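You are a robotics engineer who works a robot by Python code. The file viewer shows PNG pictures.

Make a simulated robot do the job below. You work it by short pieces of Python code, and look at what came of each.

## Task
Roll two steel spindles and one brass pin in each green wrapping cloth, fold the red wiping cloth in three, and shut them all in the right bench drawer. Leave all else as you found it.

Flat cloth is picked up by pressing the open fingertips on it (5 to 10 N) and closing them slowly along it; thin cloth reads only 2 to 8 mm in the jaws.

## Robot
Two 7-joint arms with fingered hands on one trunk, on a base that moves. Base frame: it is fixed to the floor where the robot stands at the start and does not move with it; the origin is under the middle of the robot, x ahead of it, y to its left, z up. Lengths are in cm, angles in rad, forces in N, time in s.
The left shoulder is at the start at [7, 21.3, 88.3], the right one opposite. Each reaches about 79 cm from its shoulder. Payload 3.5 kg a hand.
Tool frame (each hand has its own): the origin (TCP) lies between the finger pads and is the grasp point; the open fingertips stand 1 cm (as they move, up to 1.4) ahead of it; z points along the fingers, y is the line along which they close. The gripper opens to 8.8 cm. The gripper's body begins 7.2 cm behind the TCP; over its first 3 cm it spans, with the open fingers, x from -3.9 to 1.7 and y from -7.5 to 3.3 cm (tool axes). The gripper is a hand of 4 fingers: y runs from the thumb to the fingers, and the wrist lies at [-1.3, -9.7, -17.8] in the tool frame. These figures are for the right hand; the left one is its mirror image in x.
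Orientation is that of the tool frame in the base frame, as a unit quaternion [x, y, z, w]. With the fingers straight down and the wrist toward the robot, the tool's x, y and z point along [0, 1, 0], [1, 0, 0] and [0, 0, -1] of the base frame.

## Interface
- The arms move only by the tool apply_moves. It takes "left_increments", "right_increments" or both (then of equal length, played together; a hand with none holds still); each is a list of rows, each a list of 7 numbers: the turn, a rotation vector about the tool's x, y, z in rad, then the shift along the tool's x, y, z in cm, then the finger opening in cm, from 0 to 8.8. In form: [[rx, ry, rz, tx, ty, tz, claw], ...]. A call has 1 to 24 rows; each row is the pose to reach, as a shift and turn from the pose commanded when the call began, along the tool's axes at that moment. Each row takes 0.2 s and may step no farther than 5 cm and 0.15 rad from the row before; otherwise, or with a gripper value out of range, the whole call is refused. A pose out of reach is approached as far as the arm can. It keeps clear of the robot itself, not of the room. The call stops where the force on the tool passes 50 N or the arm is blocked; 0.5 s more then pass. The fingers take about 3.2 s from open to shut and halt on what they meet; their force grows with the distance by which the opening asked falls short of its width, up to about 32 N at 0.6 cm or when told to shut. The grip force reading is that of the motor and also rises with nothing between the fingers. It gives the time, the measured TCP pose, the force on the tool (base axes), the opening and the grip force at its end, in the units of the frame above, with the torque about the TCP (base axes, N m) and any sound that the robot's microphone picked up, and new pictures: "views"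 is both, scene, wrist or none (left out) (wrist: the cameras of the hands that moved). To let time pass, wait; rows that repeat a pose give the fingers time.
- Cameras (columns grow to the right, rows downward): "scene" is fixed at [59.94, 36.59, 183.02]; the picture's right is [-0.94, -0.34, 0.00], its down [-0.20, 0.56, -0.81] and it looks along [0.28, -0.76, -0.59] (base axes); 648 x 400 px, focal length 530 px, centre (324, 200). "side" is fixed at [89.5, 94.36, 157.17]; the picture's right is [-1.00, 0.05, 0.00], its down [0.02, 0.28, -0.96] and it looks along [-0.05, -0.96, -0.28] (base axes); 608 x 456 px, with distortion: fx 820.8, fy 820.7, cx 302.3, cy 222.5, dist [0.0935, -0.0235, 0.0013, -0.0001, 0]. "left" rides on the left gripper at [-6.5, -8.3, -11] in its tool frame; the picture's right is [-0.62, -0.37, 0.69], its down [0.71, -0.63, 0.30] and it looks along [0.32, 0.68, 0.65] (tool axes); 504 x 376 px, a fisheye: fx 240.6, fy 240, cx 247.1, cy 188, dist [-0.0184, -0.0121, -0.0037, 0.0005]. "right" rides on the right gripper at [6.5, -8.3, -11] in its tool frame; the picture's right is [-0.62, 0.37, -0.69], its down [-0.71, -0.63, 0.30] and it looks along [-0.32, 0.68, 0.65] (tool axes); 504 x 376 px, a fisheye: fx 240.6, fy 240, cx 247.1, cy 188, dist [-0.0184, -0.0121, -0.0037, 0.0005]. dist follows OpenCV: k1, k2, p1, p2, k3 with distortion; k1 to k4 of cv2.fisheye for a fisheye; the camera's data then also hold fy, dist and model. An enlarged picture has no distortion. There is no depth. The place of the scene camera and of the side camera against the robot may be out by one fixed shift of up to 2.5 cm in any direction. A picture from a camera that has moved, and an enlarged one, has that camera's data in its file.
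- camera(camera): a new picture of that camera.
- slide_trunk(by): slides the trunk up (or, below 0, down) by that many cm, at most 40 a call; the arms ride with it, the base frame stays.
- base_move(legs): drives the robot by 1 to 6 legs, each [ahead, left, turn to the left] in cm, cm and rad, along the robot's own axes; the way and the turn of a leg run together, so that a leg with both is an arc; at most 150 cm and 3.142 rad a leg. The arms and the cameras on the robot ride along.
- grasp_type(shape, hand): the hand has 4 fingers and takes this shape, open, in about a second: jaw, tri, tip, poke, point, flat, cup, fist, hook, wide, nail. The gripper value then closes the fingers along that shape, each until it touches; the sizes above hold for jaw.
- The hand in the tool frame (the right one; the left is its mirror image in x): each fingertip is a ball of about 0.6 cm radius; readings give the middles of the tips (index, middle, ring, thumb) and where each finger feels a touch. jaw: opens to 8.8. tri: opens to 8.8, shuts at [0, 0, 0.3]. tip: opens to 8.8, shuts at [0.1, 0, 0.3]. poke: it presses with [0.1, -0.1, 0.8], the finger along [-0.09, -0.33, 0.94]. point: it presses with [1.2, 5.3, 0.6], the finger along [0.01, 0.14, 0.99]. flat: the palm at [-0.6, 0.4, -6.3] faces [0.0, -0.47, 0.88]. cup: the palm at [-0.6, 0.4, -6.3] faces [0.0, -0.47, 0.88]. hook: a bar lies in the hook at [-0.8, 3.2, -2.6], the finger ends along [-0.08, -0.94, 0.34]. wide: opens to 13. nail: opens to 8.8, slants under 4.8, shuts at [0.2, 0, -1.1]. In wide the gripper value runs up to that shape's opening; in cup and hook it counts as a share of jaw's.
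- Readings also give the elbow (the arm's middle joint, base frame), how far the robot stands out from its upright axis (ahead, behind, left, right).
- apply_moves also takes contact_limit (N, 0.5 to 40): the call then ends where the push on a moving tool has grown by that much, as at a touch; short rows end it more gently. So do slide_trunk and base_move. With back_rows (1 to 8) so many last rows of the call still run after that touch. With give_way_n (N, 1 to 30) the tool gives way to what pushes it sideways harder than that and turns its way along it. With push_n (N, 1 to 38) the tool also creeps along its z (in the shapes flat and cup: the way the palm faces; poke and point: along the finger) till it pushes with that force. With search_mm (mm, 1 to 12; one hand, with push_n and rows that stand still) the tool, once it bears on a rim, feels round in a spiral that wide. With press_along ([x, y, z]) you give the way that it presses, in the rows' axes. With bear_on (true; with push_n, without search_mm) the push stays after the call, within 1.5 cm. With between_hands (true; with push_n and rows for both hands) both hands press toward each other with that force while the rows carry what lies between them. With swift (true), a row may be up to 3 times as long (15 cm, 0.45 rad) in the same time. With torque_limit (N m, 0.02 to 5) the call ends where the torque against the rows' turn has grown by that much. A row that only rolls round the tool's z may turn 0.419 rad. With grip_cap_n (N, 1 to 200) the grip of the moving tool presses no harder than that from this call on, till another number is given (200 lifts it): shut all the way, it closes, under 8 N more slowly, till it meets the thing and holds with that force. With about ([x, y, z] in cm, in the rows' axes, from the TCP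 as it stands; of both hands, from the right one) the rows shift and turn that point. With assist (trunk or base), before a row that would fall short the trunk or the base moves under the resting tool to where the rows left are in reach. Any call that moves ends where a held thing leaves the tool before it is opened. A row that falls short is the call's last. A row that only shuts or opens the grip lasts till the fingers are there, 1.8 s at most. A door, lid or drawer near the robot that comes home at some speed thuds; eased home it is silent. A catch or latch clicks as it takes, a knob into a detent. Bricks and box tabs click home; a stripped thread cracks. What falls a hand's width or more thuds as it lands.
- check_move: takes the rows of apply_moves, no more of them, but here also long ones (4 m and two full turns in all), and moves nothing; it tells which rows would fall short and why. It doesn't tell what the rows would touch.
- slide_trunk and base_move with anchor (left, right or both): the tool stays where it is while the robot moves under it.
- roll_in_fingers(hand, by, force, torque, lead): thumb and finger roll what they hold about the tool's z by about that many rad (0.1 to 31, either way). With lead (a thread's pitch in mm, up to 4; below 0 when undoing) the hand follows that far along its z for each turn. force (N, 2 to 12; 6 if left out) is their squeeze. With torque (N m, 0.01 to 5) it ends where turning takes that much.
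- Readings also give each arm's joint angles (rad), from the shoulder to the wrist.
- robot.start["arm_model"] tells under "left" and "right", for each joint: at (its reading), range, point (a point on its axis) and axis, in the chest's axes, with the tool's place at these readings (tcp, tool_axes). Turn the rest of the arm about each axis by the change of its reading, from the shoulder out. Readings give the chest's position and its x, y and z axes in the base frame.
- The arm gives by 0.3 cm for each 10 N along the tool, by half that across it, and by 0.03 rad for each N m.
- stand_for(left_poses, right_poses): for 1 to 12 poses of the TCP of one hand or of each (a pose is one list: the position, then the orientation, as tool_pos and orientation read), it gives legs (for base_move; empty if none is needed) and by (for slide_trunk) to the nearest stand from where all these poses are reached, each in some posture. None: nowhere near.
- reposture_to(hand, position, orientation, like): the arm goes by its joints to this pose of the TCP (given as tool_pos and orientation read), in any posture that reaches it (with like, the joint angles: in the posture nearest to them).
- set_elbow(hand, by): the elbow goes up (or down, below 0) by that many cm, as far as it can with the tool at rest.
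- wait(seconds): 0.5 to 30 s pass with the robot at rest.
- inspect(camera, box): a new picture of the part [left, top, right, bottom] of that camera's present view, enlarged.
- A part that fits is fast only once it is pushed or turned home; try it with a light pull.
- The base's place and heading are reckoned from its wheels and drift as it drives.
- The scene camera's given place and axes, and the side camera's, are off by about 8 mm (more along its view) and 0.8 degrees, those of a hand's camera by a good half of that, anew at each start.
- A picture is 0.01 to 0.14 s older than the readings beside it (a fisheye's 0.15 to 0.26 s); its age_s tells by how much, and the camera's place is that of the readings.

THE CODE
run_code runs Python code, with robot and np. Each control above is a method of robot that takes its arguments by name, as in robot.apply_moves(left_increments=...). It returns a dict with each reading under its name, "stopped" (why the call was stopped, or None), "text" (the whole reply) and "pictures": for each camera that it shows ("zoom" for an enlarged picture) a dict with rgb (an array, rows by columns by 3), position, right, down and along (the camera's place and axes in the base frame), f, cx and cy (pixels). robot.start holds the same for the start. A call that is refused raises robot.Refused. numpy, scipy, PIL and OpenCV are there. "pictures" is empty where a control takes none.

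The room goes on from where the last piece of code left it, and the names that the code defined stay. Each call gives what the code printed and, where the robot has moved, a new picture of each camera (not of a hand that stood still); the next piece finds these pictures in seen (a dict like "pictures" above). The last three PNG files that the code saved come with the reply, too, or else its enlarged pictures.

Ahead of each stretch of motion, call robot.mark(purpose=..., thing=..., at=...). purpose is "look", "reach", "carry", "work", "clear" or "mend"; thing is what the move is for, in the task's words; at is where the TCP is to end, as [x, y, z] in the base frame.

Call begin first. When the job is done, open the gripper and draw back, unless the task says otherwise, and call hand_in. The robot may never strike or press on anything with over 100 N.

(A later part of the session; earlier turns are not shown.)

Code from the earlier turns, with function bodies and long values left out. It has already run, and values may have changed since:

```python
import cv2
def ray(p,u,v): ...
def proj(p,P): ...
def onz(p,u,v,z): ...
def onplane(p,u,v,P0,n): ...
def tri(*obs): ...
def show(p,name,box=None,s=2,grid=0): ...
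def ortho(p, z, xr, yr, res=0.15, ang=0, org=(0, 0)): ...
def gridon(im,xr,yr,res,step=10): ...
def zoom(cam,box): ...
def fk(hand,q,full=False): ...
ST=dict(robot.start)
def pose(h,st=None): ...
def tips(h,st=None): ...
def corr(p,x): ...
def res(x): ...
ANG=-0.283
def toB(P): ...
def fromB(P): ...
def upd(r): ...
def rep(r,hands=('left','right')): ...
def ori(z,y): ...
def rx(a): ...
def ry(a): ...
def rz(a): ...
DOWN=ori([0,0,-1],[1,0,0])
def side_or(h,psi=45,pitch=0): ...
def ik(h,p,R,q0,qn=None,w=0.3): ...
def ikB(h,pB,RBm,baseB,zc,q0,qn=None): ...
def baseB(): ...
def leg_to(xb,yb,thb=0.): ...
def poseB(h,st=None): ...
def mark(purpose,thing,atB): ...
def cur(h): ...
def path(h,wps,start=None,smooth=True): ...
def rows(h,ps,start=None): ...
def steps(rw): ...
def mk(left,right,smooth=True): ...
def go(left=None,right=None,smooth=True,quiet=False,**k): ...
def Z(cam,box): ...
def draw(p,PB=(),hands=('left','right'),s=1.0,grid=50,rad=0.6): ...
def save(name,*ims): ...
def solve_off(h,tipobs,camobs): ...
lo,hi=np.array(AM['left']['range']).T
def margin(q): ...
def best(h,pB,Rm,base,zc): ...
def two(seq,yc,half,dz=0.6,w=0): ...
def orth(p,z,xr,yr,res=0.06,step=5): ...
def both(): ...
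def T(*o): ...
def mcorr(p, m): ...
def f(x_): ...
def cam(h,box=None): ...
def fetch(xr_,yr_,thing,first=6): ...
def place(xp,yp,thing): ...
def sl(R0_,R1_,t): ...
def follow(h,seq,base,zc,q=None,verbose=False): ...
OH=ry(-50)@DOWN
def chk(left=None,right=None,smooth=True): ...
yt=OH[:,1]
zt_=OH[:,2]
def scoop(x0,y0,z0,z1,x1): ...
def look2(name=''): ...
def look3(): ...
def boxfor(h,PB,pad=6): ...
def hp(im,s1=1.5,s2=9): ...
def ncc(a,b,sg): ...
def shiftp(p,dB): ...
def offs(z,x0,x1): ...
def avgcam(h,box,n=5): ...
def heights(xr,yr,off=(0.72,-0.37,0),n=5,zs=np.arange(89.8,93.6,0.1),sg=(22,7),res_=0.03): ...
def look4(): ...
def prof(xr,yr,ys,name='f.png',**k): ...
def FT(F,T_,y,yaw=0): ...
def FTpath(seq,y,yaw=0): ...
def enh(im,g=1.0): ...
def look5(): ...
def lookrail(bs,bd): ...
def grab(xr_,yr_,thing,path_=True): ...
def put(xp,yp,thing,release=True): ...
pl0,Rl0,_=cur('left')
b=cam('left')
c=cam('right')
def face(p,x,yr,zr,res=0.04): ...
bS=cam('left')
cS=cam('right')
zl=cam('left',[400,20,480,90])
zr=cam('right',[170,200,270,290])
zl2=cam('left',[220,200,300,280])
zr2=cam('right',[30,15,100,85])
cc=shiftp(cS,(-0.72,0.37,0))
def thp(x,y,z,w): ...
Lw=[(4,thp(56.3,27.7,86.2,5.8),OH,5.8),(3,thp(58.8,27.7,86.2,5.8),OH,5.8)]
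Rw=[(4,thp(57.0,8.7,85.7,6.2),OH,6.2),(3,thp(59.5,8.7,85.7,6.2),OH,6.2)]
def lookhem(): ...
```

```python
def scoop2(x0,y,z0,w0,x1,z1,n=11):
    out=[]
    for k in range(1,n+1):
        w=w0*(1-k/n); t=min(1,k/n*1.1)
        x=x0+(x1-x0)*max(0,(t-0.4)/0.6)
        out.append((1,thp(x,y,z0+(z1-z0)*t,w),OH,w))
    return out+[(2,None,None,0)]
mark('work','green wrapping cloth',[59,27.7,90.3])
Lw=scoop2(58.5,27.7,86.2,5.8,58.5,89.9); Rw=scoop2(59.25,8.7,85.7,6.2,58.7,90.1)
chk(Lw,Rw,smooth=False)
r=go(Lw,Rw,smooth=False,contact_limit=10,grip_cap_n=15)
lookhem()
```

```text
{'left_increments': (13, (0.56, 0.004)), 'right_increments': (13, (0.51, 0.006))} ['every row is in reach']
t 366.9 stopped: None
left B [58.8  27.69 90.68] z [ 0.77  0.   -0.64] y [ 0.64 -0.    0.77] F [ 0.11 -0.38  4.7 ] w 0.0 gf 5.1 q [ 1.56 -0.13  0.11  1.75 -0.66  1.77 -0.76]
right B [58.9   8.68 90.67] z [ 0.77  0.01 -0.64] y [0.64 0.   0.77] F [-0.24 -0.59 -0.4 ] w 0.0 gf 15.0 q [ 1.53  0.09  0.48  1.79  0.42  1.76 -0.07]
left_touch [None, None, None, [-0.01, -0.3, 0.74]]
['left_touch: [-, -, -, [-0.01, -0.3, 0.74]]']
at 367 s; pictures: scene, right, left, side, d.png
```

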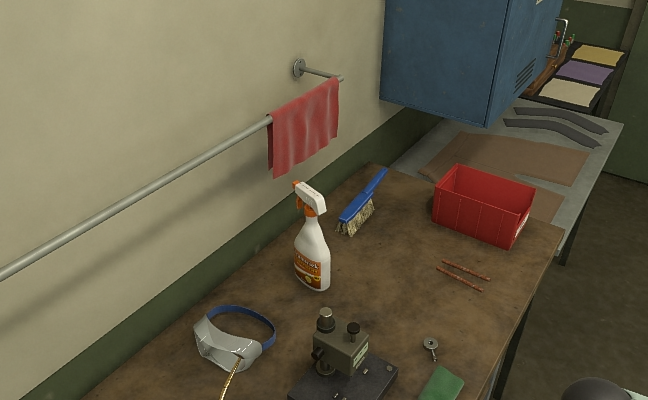

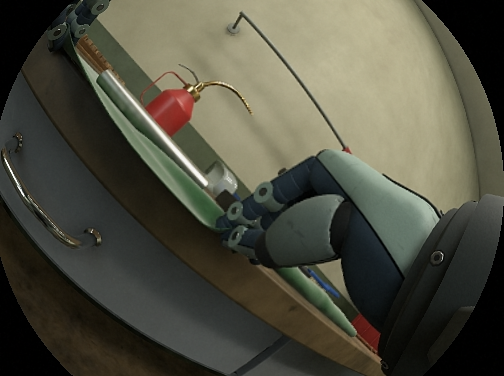

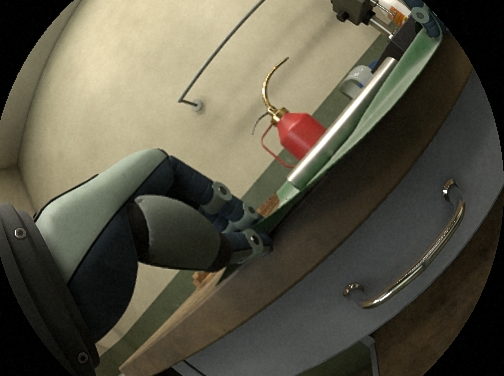

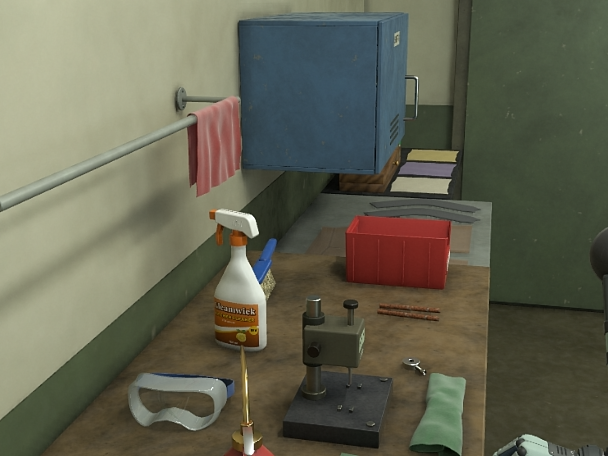

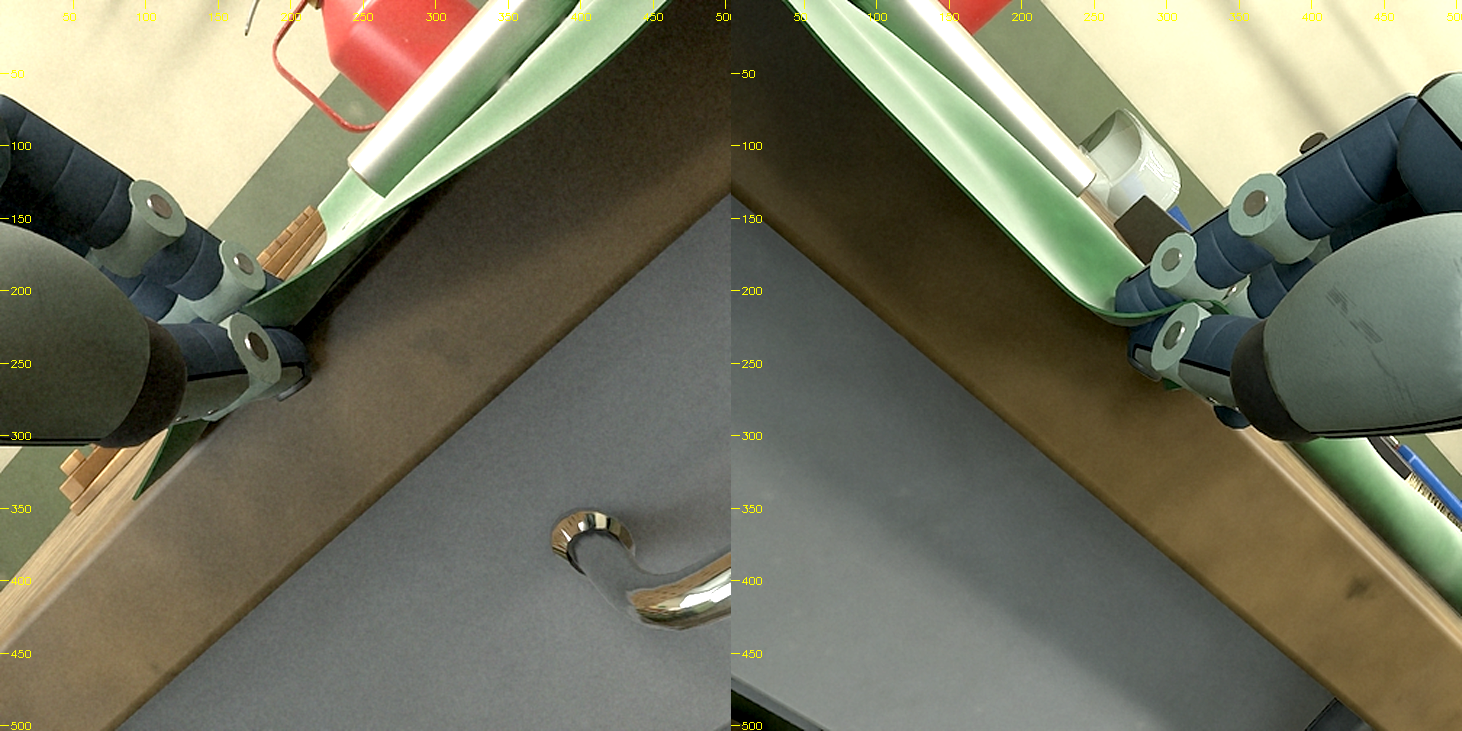

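```python
mark('work','green wrapping cloth',[68.3,27.7,93.3])
def O(p_): return ry(p_)@DOWN
Lw=[(2,(58.9,27.7,91.7),O(-38),0),(5,(60.1,27.7,93.0),O(-6),0)]
Rw=[(2,(59.1,8.7,91.9),O(-38),0),(5,(60.5,8.7,93.7),O(-6),0)]
chk(Lw,Rw); r=go(Lw,Rw)
def lookb(z=91.5,yr=(2,36)):
    b=cam('left'); c=cam('right'); save('d.png',draw(b,s=1.45,hands=()),draw(c,s=1.45,hands=()))
    save('e.png',orth(b,z,(56,86),yr,0.05),orth(shiftp(c,(-0.72,0.37,-0.3)),z,(56,86),yr,0.05))
lookb(90.9)
```

```text
{'left_increments': (7, (0.57, 0.112)), 'right_increments': (7, (0.67, 0.112))} ['every row is in reach']
t 370.2 stopped: None
left B [60.09 27.67 92.92] z [ 0.1  -0.01 -0.99] y [0.99 0.   0.1 ] F [ 0.12 -1.84  0.4 ] w 0.0 gf 14.9 q [ 0.82  0.44  2.26  1.74  1.19  1.21 -1.06]
right B [60.52  8.7  93.7 ] z [ 0.1  -0.   -0.99] y [ 0.99 -0.    0.1 ] F [-0.31  1.06 -0.4 ] w 0.0 gf 14.8 q [ 1.7   0.43  1.07  1.8   0.91  0.72 -0.29]
at 370 s; pictures: scene, right, left, side, d.png, e.png
```

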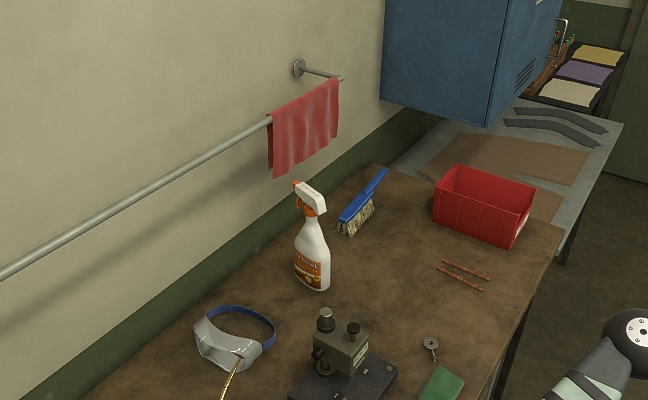

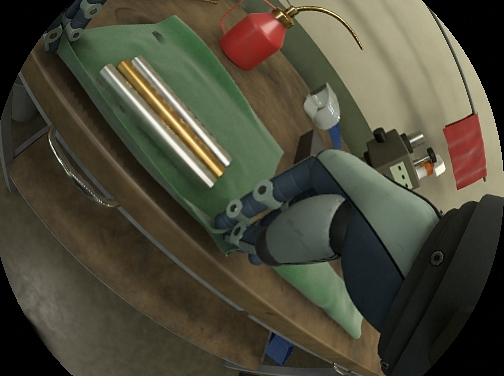

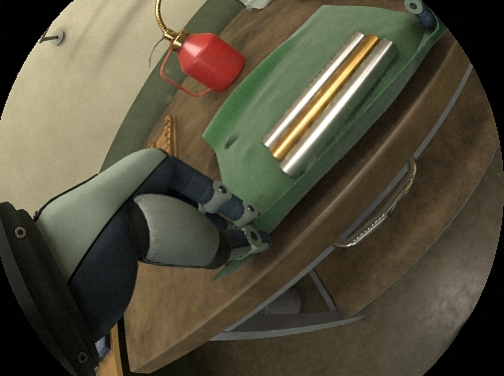

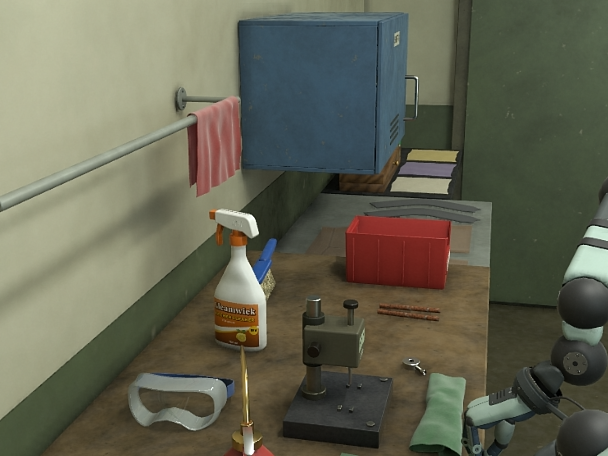

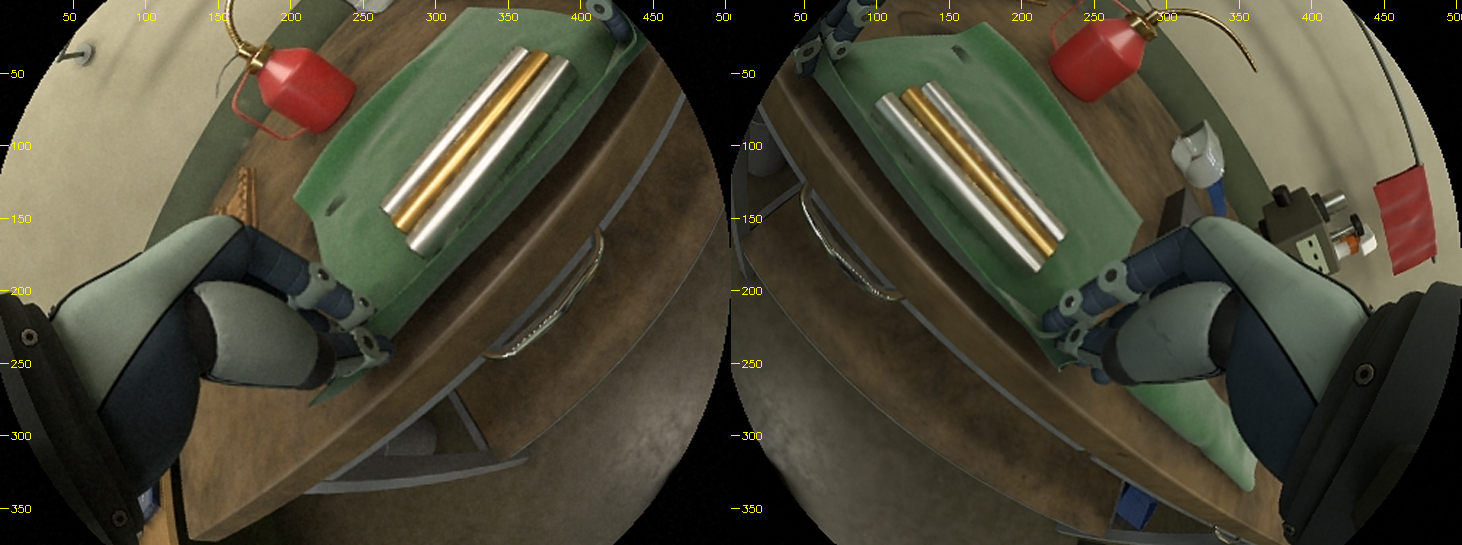

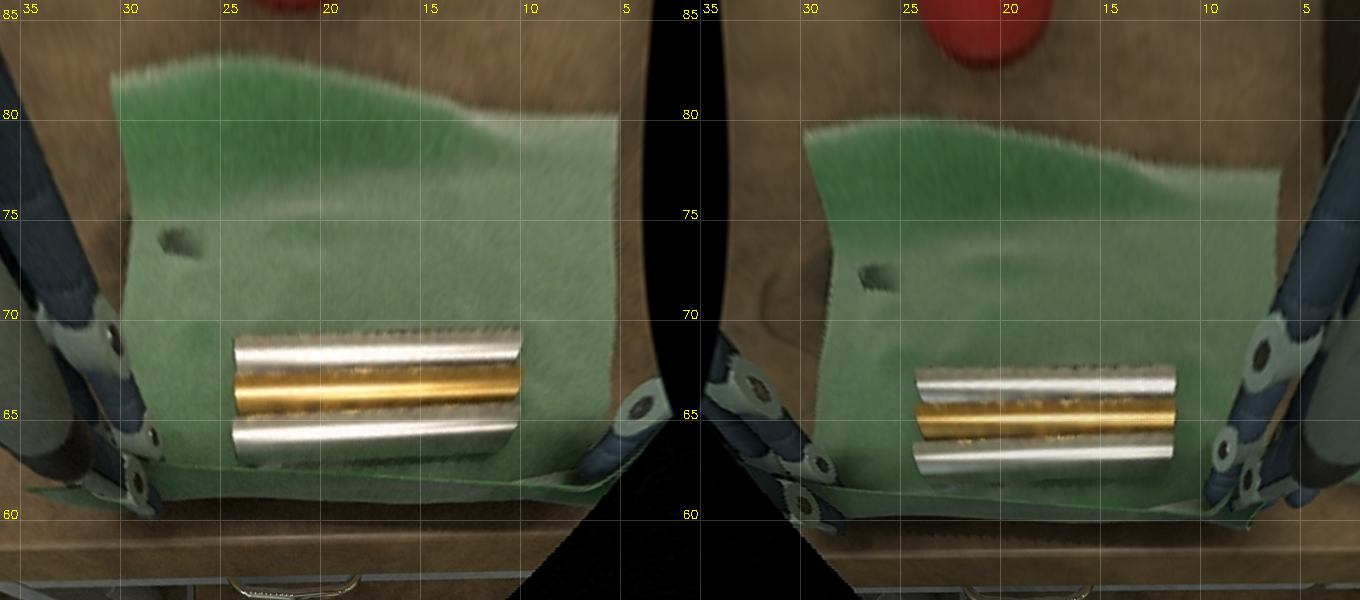

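```python
print(toB(ST['left_elbow']),toB(ST['right_elbow']),ST['chest position'],lo,hi)
lookb(90.9)
Lw=[(5,(63,27.6,94.2),O(14),0),(6,(68.3,27.6,93.3),O(35),0)]; Rw=[(5,(63.6,8.8,94.9),O(14),0),(6,(69.3,8.8,93.9),O(35),0)]
chk(Lw,Rw)
```

```text
[ 34.3   50.81 107.8 ] [ 40.94 -12.56 127.51] [11.39, 16.17, 125.28] [-1.15 -0.4  -2.57  0.03 -1.47 -2.01 -3.  ] [2.97 2.57 2.57 2.51 1.47 2.01 3.  ]
{'left_increments': (11, (1.07, 0.07)), 'right_increments': (11, (1.16, 0.07))} ['left hand would fall short: row 10, 11 (row 10: joint 3, 4 at its end (1 is at the shoulder); short by 1.0 cm and 0.052 rad; the last pose is in reach with the trunk moved by -5.0 cm; with assist the robot looks for a place from which the rows are in reach)', 'right hand would fall short: row 11 (row 11: the arm is stretched; short by 0.8 cm and 0.035 rad; the last pose is in reach with the trunk moved by -10.0 cm; with assist the robot looks for a place from which the rows are in reach)']
at 370 s; pictures: scene, side, d.png, e.png
```

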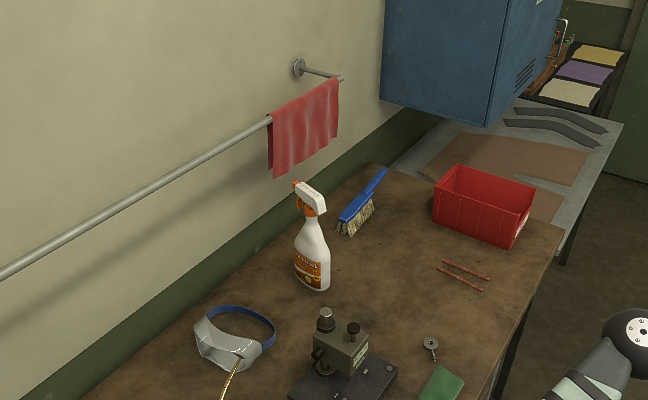

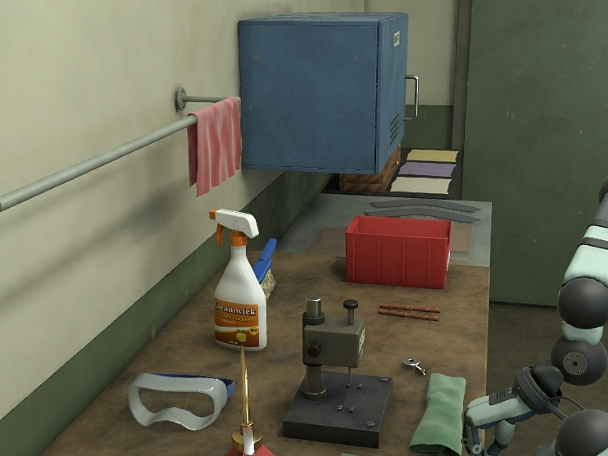

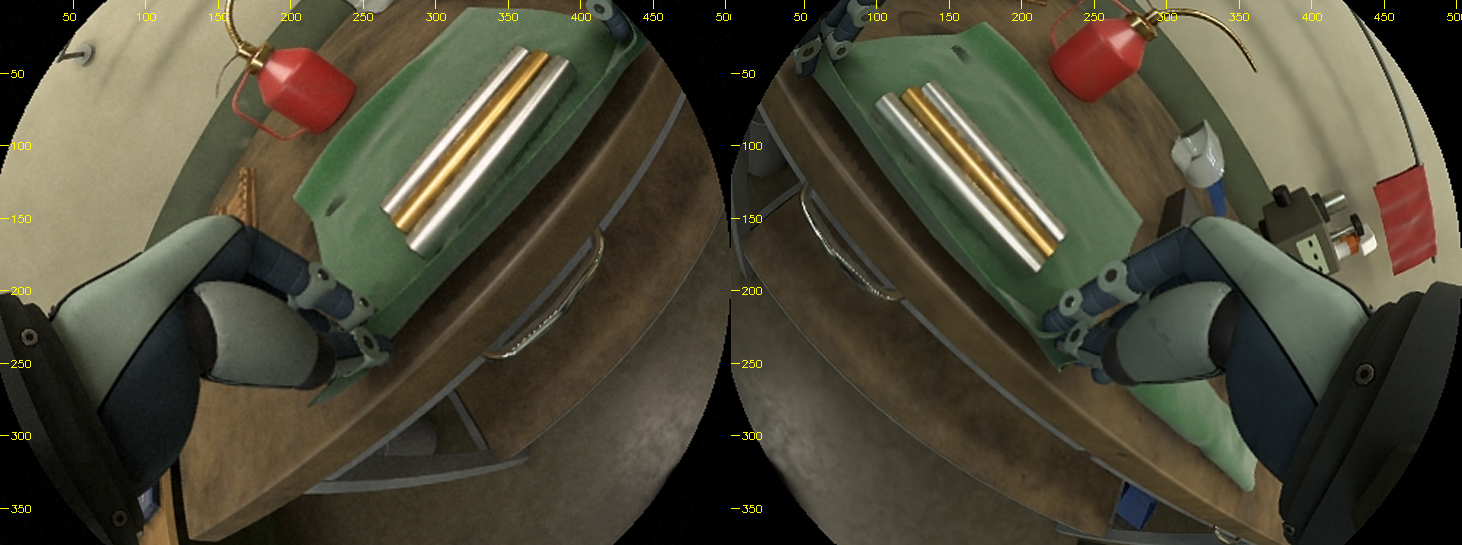

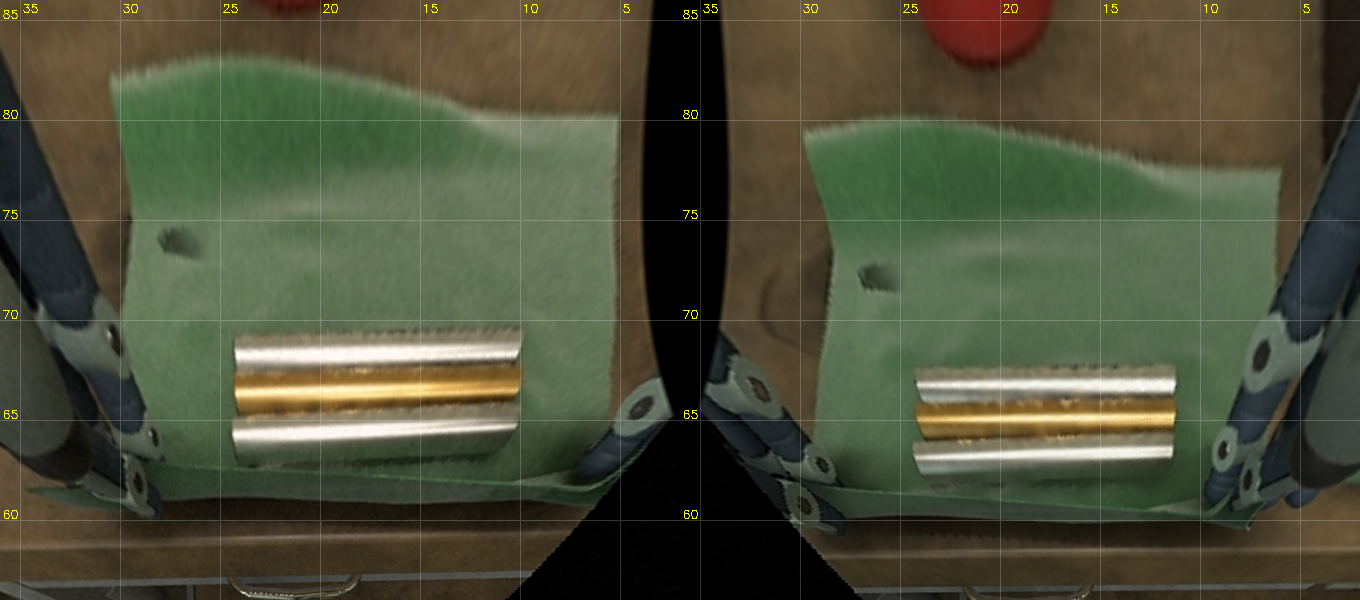

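```python
r=upd(robot.set_elbow(hand='left',by=20)); rep(r,['left']); print(toB(ST['left_elbow']))
r=upd(robot.base_move(legs=[leg_to(14.5,18.5)],anchor='both')); rep(r,['left','right']); print(baseB())
lookb(90.9)
```

```text
t 372.2 stopped: None
left B [60.06 27.64 92.91] z [ 0.1  0.  -1. ] y [0.99 0.   0.1 ] F [0.29 0.08 0.2 ] w 0.0 gf 15.7 q [ 1.72  0.36  1.01  1.79  0.89  0.7  -0.23]
[ 41.14  48.3  127.9 ]
t 374.5 stopped: None
left B [60.08 27.74 92.98] z [ 0.1 -0.  -1. ] y [1.  0.  0.1] F [ 0.21 -0.36  0.1 ] w 0.0 gf 14.6 q [1.72 0.33 1.01 2.1  1.18 0.86 0.18]
right B [60.57  8.71 93.69] z [ 0.1  -0.   -0.99] y [0.99 0.   0.1 ] F [-0.33  0.42 -0.6 ] w 0.0 gf 15.1 q [1.7  0.41 1.07 2.11 1.21 0.87 0.11]
[14.36 18.79  0.  ]
at 374 s; pictures: scene, side, d.png, e.png
```

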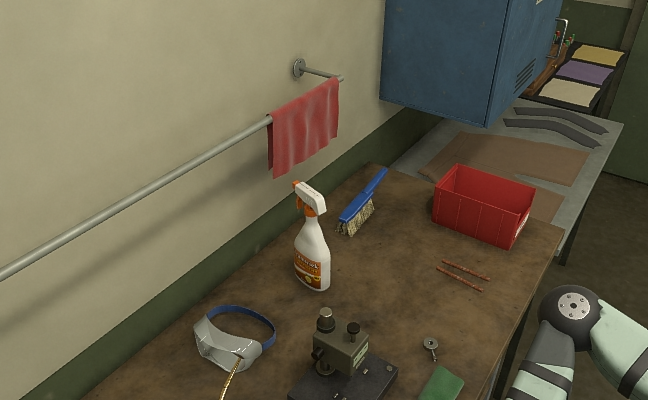

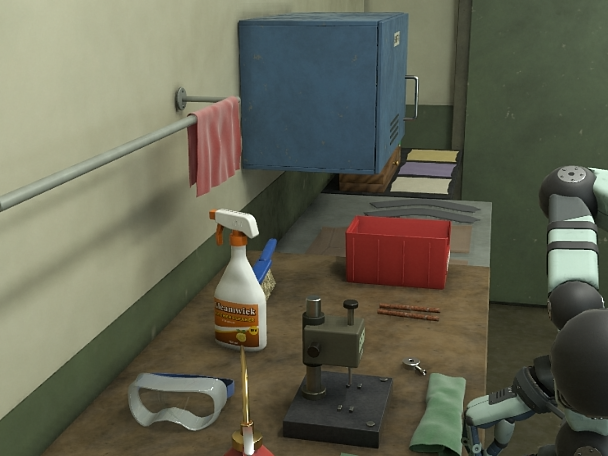

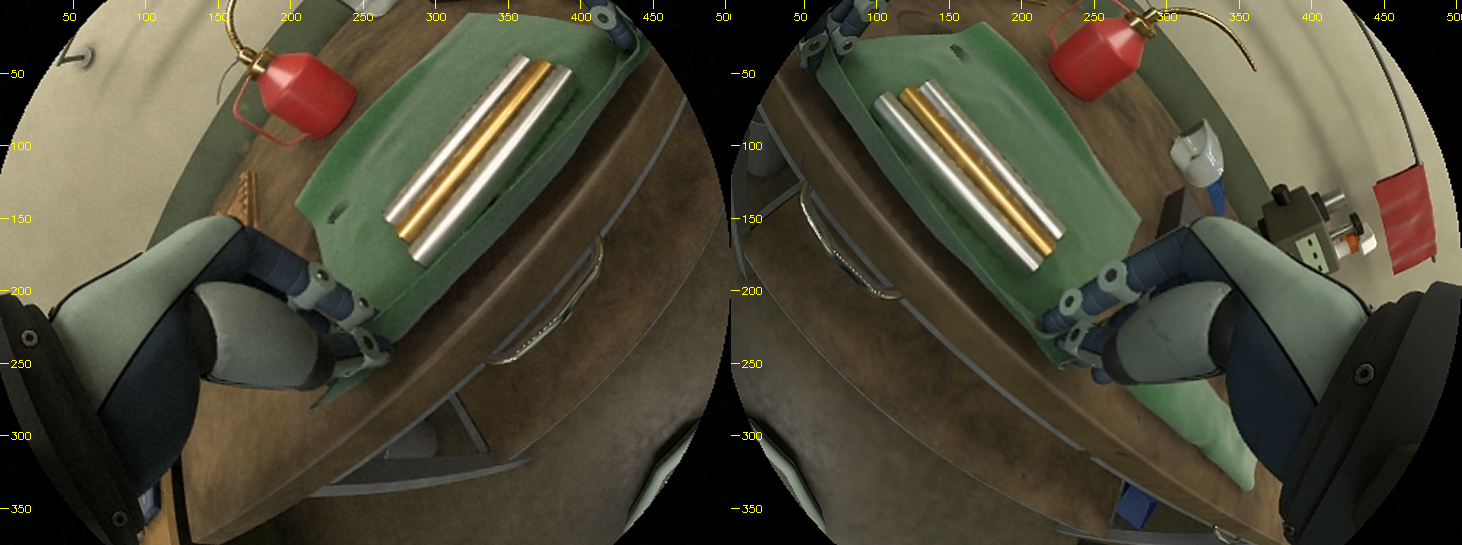

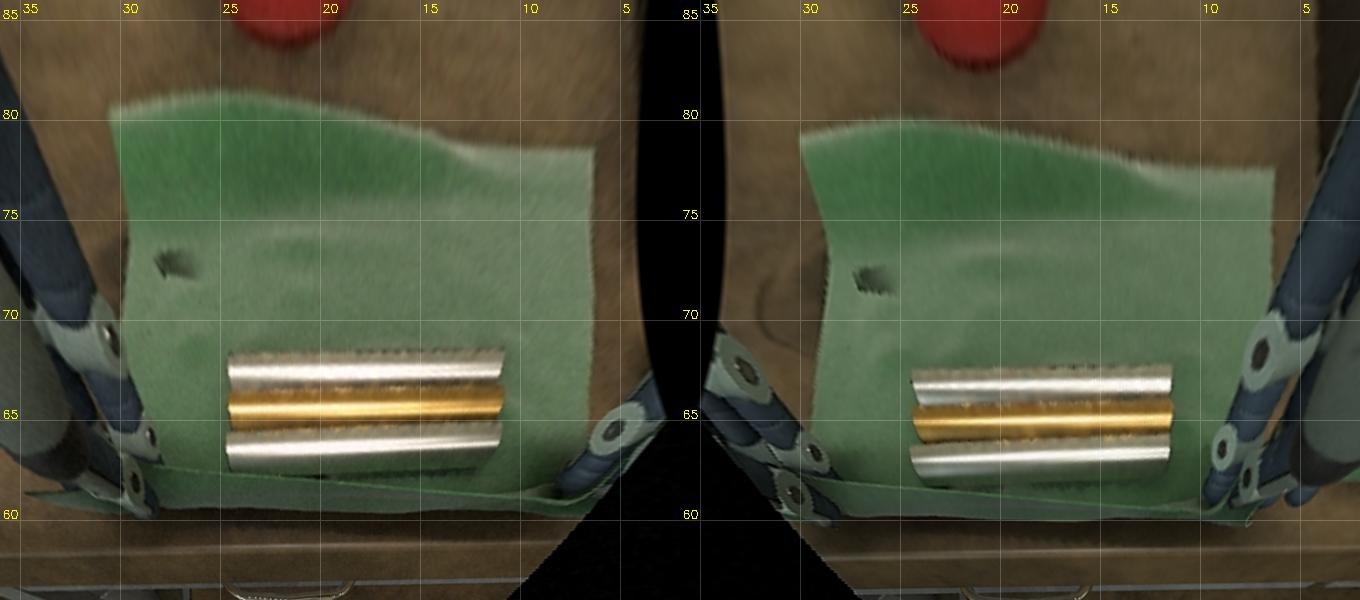

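```python
Lw=[(4,(62.7,27.6,94.0),O(14),0),(3,(65.0,27.6,93.7),O(28),0),(4,(67.5,27.6,93.3),O(40),0)]
Rw=[(4,(63.3,8.8,95.0),O(14),0),(3,(65.9,8.8,94.6),O(28),0),(4,(68.7,8.8,93.9),O(40),0)]
chk(Lw,Rw); r=go(Lw,Rw)
lookb(91.7)
```

```text
{'left_increments': (11, (0.81, 0.086)), 'right_increments': (11, (0.92, 0.087))} ['every row is in reach']
t 377.8 stopped: None
left B [67.52 27.66 93.12] z [-0.64  0.   -0.77] y [ 0.77  0.   -0.64] F [-0.37 -0.52  0.1 ] w 0.0 gf 14.5 q [ 1.68  0.02  0.94  0.86  1.17 -0.52 -0.67]
right B [68.89  8.87 93.9 ] z [-0.64 -0.   -0.77] y [ 0.77  0.   -0.64] F [-0.6 -0.8 -0.8] w 0.0 gf 15.0 q [ 1.65 -0.02  0.93  0.69  1.23 -0.56 -0.8 ]
at 378 s; pictures: scene, right, left, side, d.png, e.png
```

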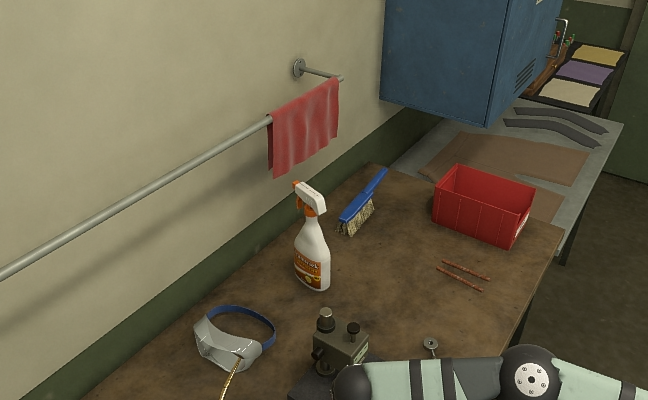

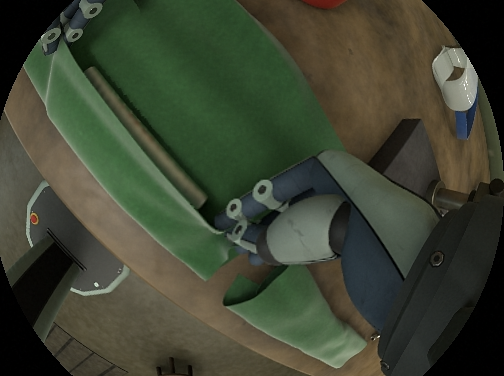

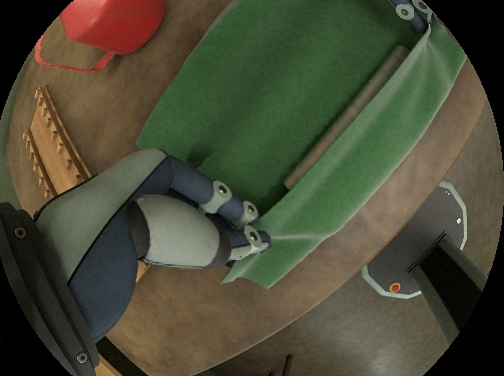

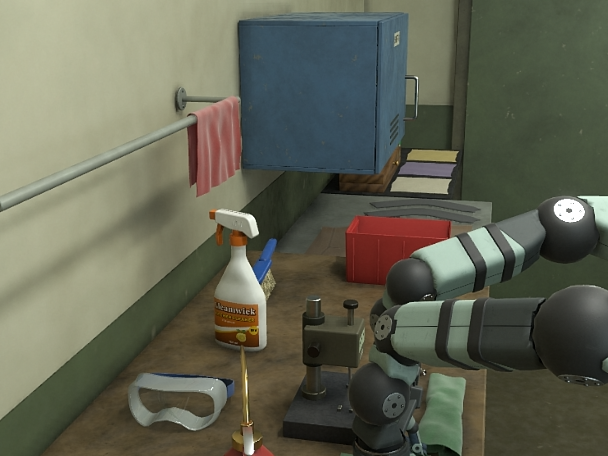

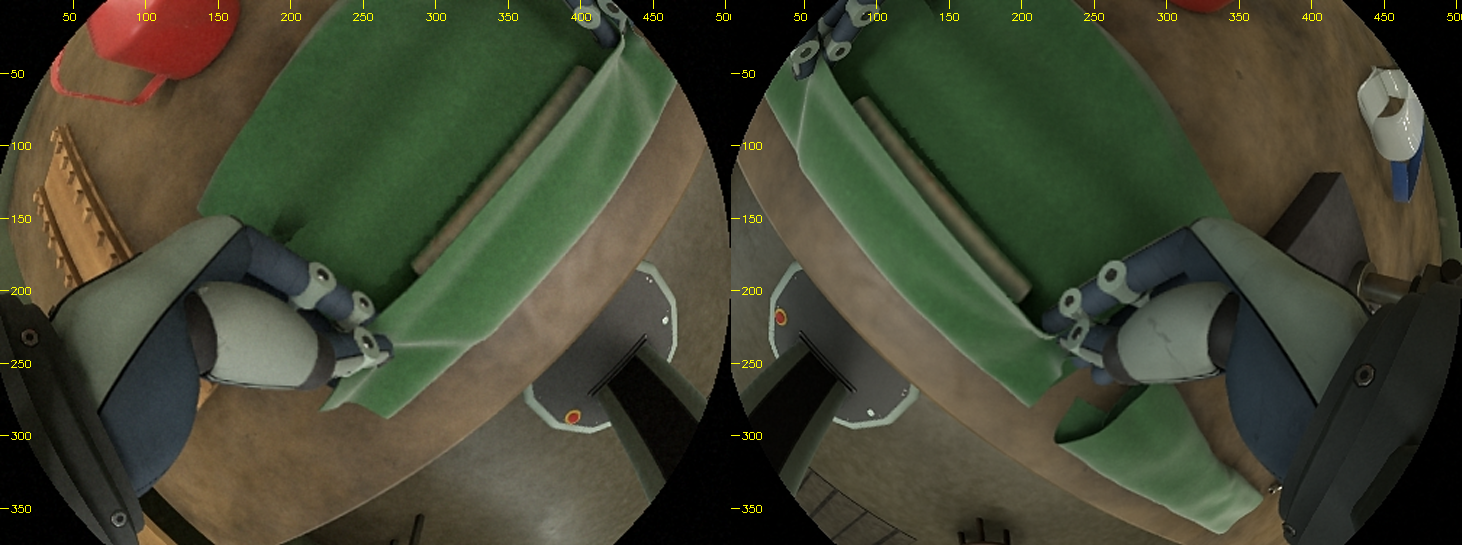

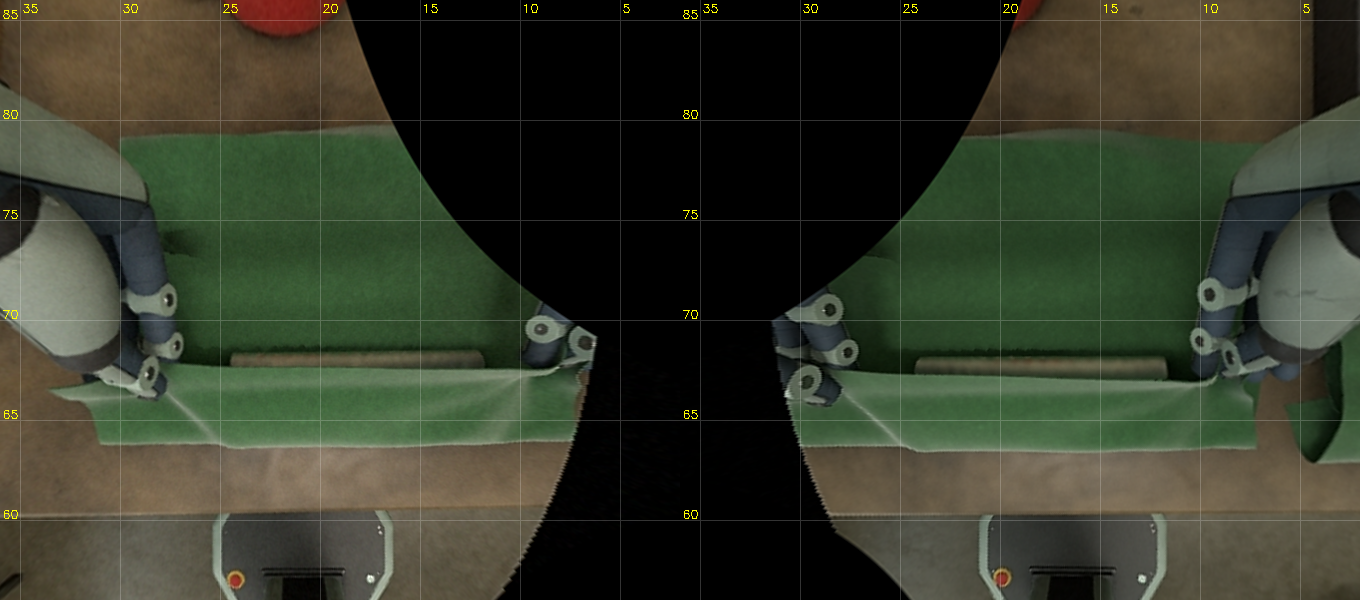

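```python
Lw=[(6,(70.5,27.6,92.9),O(41),0)]; Rw=[(6,(71.8,8.8,93.4),O(41),0)]
chk(Lw,Rw); r=go(Lw,Rw,smooth=False)
lookb(91.7); prof((61,75),(10,26),[23,18,13])
```

```text
{'left_increments': (6, (0.5, 0.003)), 'right_increments': (6, (0.49, 0.003))} ['every row is in reach']
t 380.1 stopped: None
left B [70.46 27.63 93.  ] z [-0.66 -0.   -0.76] y [ 0.76  0.   -0.66] F [-0.08 -0.44 -0.3 ] w 0.0 gf 15.0 q [ 1.58 -0.2   0.56  0.44  1.05 -0.94 -0.71]
right B [71.61  8.87 93.52] z [-0.66 -0.   -0.75] y [ 0.75 -0.   -0.66] F [-0.34 -0.62 -0.9 ] w 0.0 gf 15.2 q [ 1.57 -0.21  0.4   0.39  0.92 -1.07 -0.61]
at 380 s; pictures: scene, right, left, side, d.png, e.png, f.png
```

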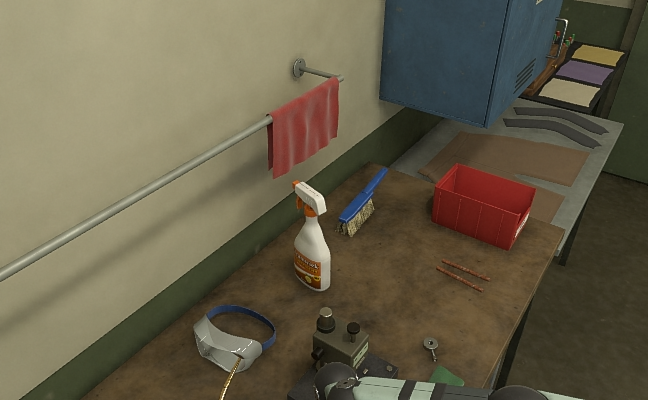

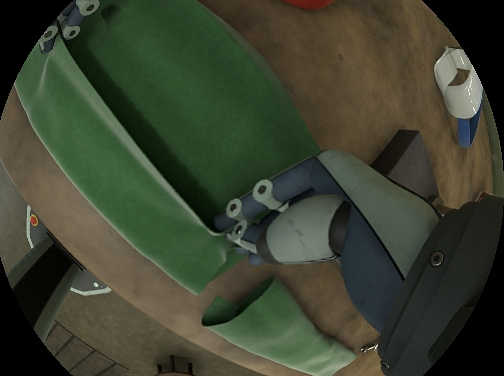

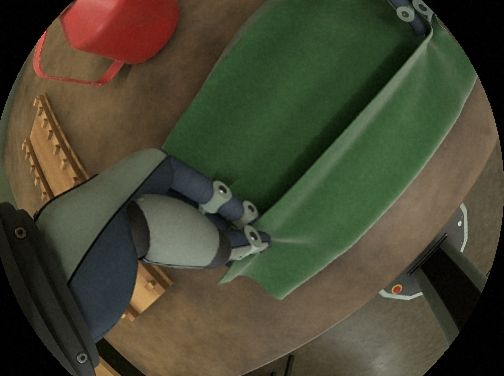

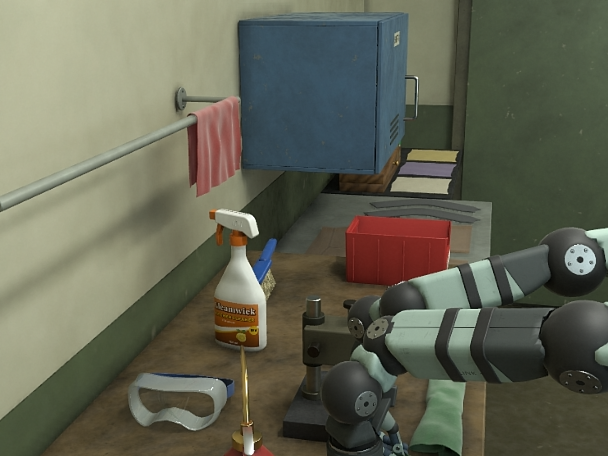

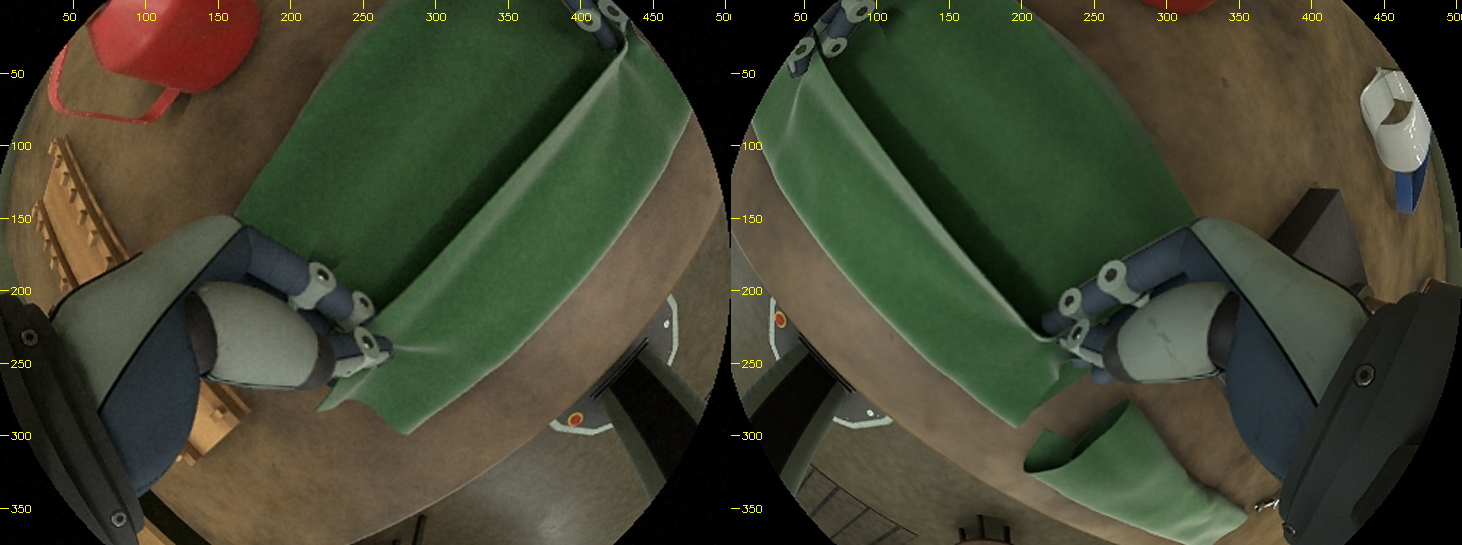

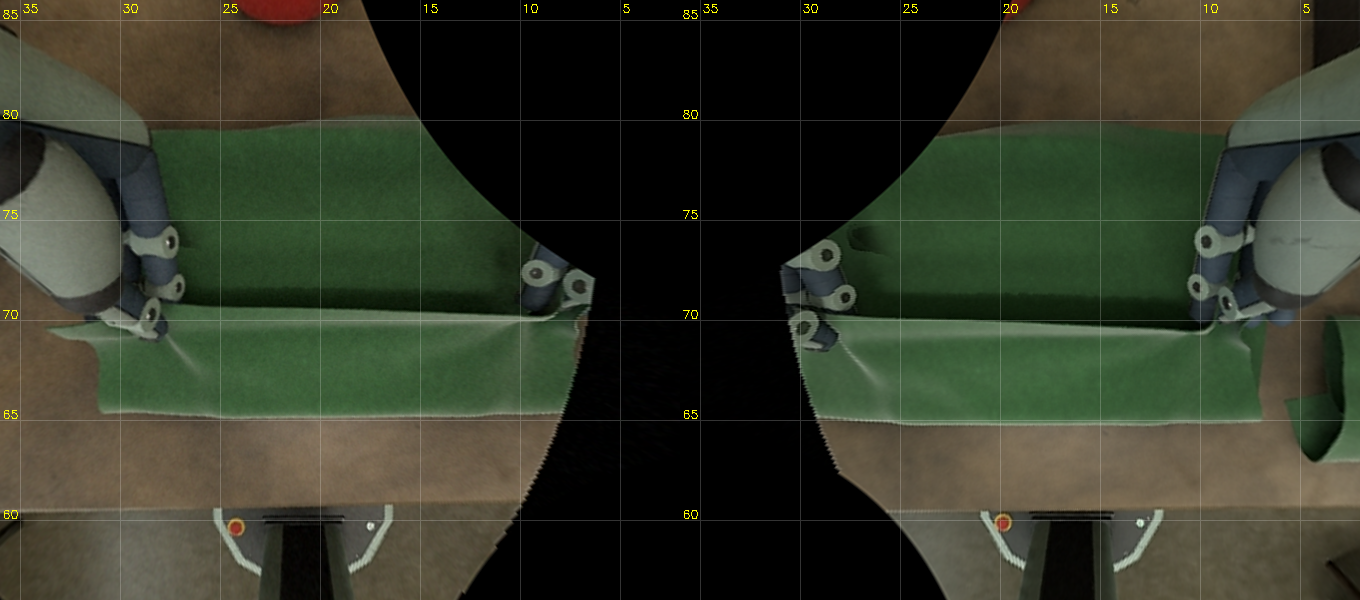

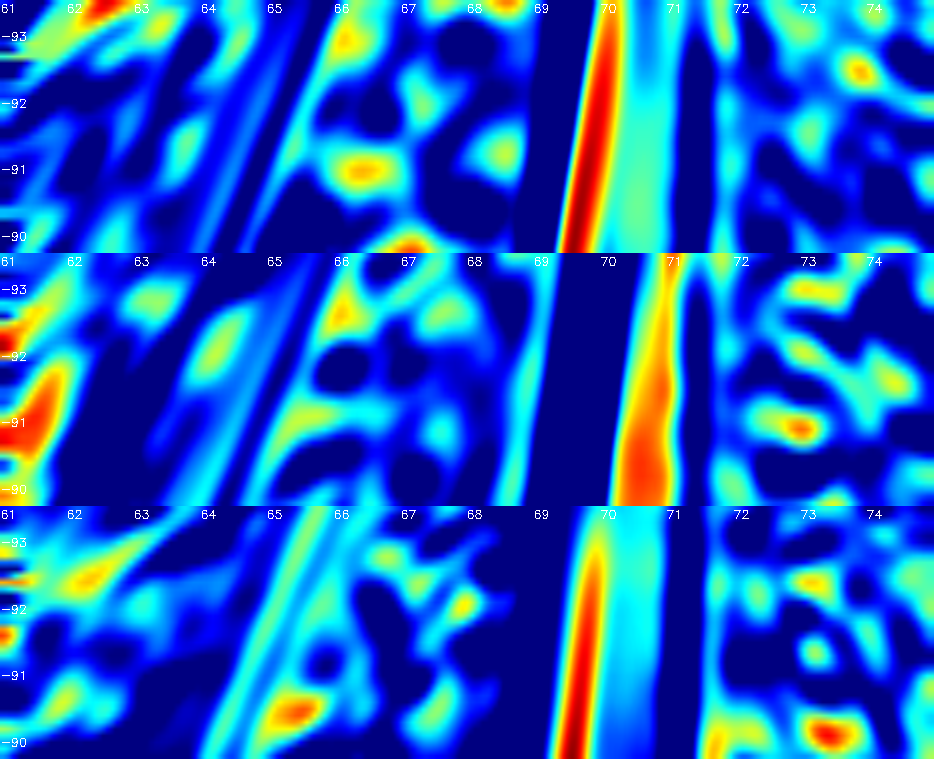

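```python
mark('clear','green wrapping cloth',[74,27.6,97])
Lw=[(4,(70.9,27.6,93.0),O(37),2.2),(4,(73.8,27.6,93.3),O(27),2.6),(3,(74.3,27.0,97),O(18),3.0)]
Rw=[(4,(72.0,8.8,93.5),O(37),2.2),(4,(74.9,8.8,93.9),O(27),2.6),(3,(75.3,8.0,98.5),rz(6)@O(18),2.6)]
chk(Lw,Rw); r=go(Lw,Rw)
lookb(91.5)
```

```text
{'left_increments': (11, (1.72, 0.052)), 'right_increments': (11, (2.14, 0.063))} ['every row is in reach']
t 383.6 stopped: None
left B [74.29 26.97 96.95] z [-0.31  0.   -0.95] y [ 0.95 -0.   -0.31] F [0.14 0.25 0.2 ] w 3.09 gf 0.0 q [ 1.76  0.14  1.07  1.08  1.04 -0.11 -0.58]
right B [75.28  7.97 98.44] z [-0.3  -0.03 -0.95] y [ 0.95  0.1  -0.31] F [-0.34 -0.62 -0.7 ] w 2.55 gf 0.0 q [ 1.74  0.23  1.17  1.05  1.09 -0.09 -0.79]
at 384 s; pictures: scene, right, left, side, d.png, e.png
```

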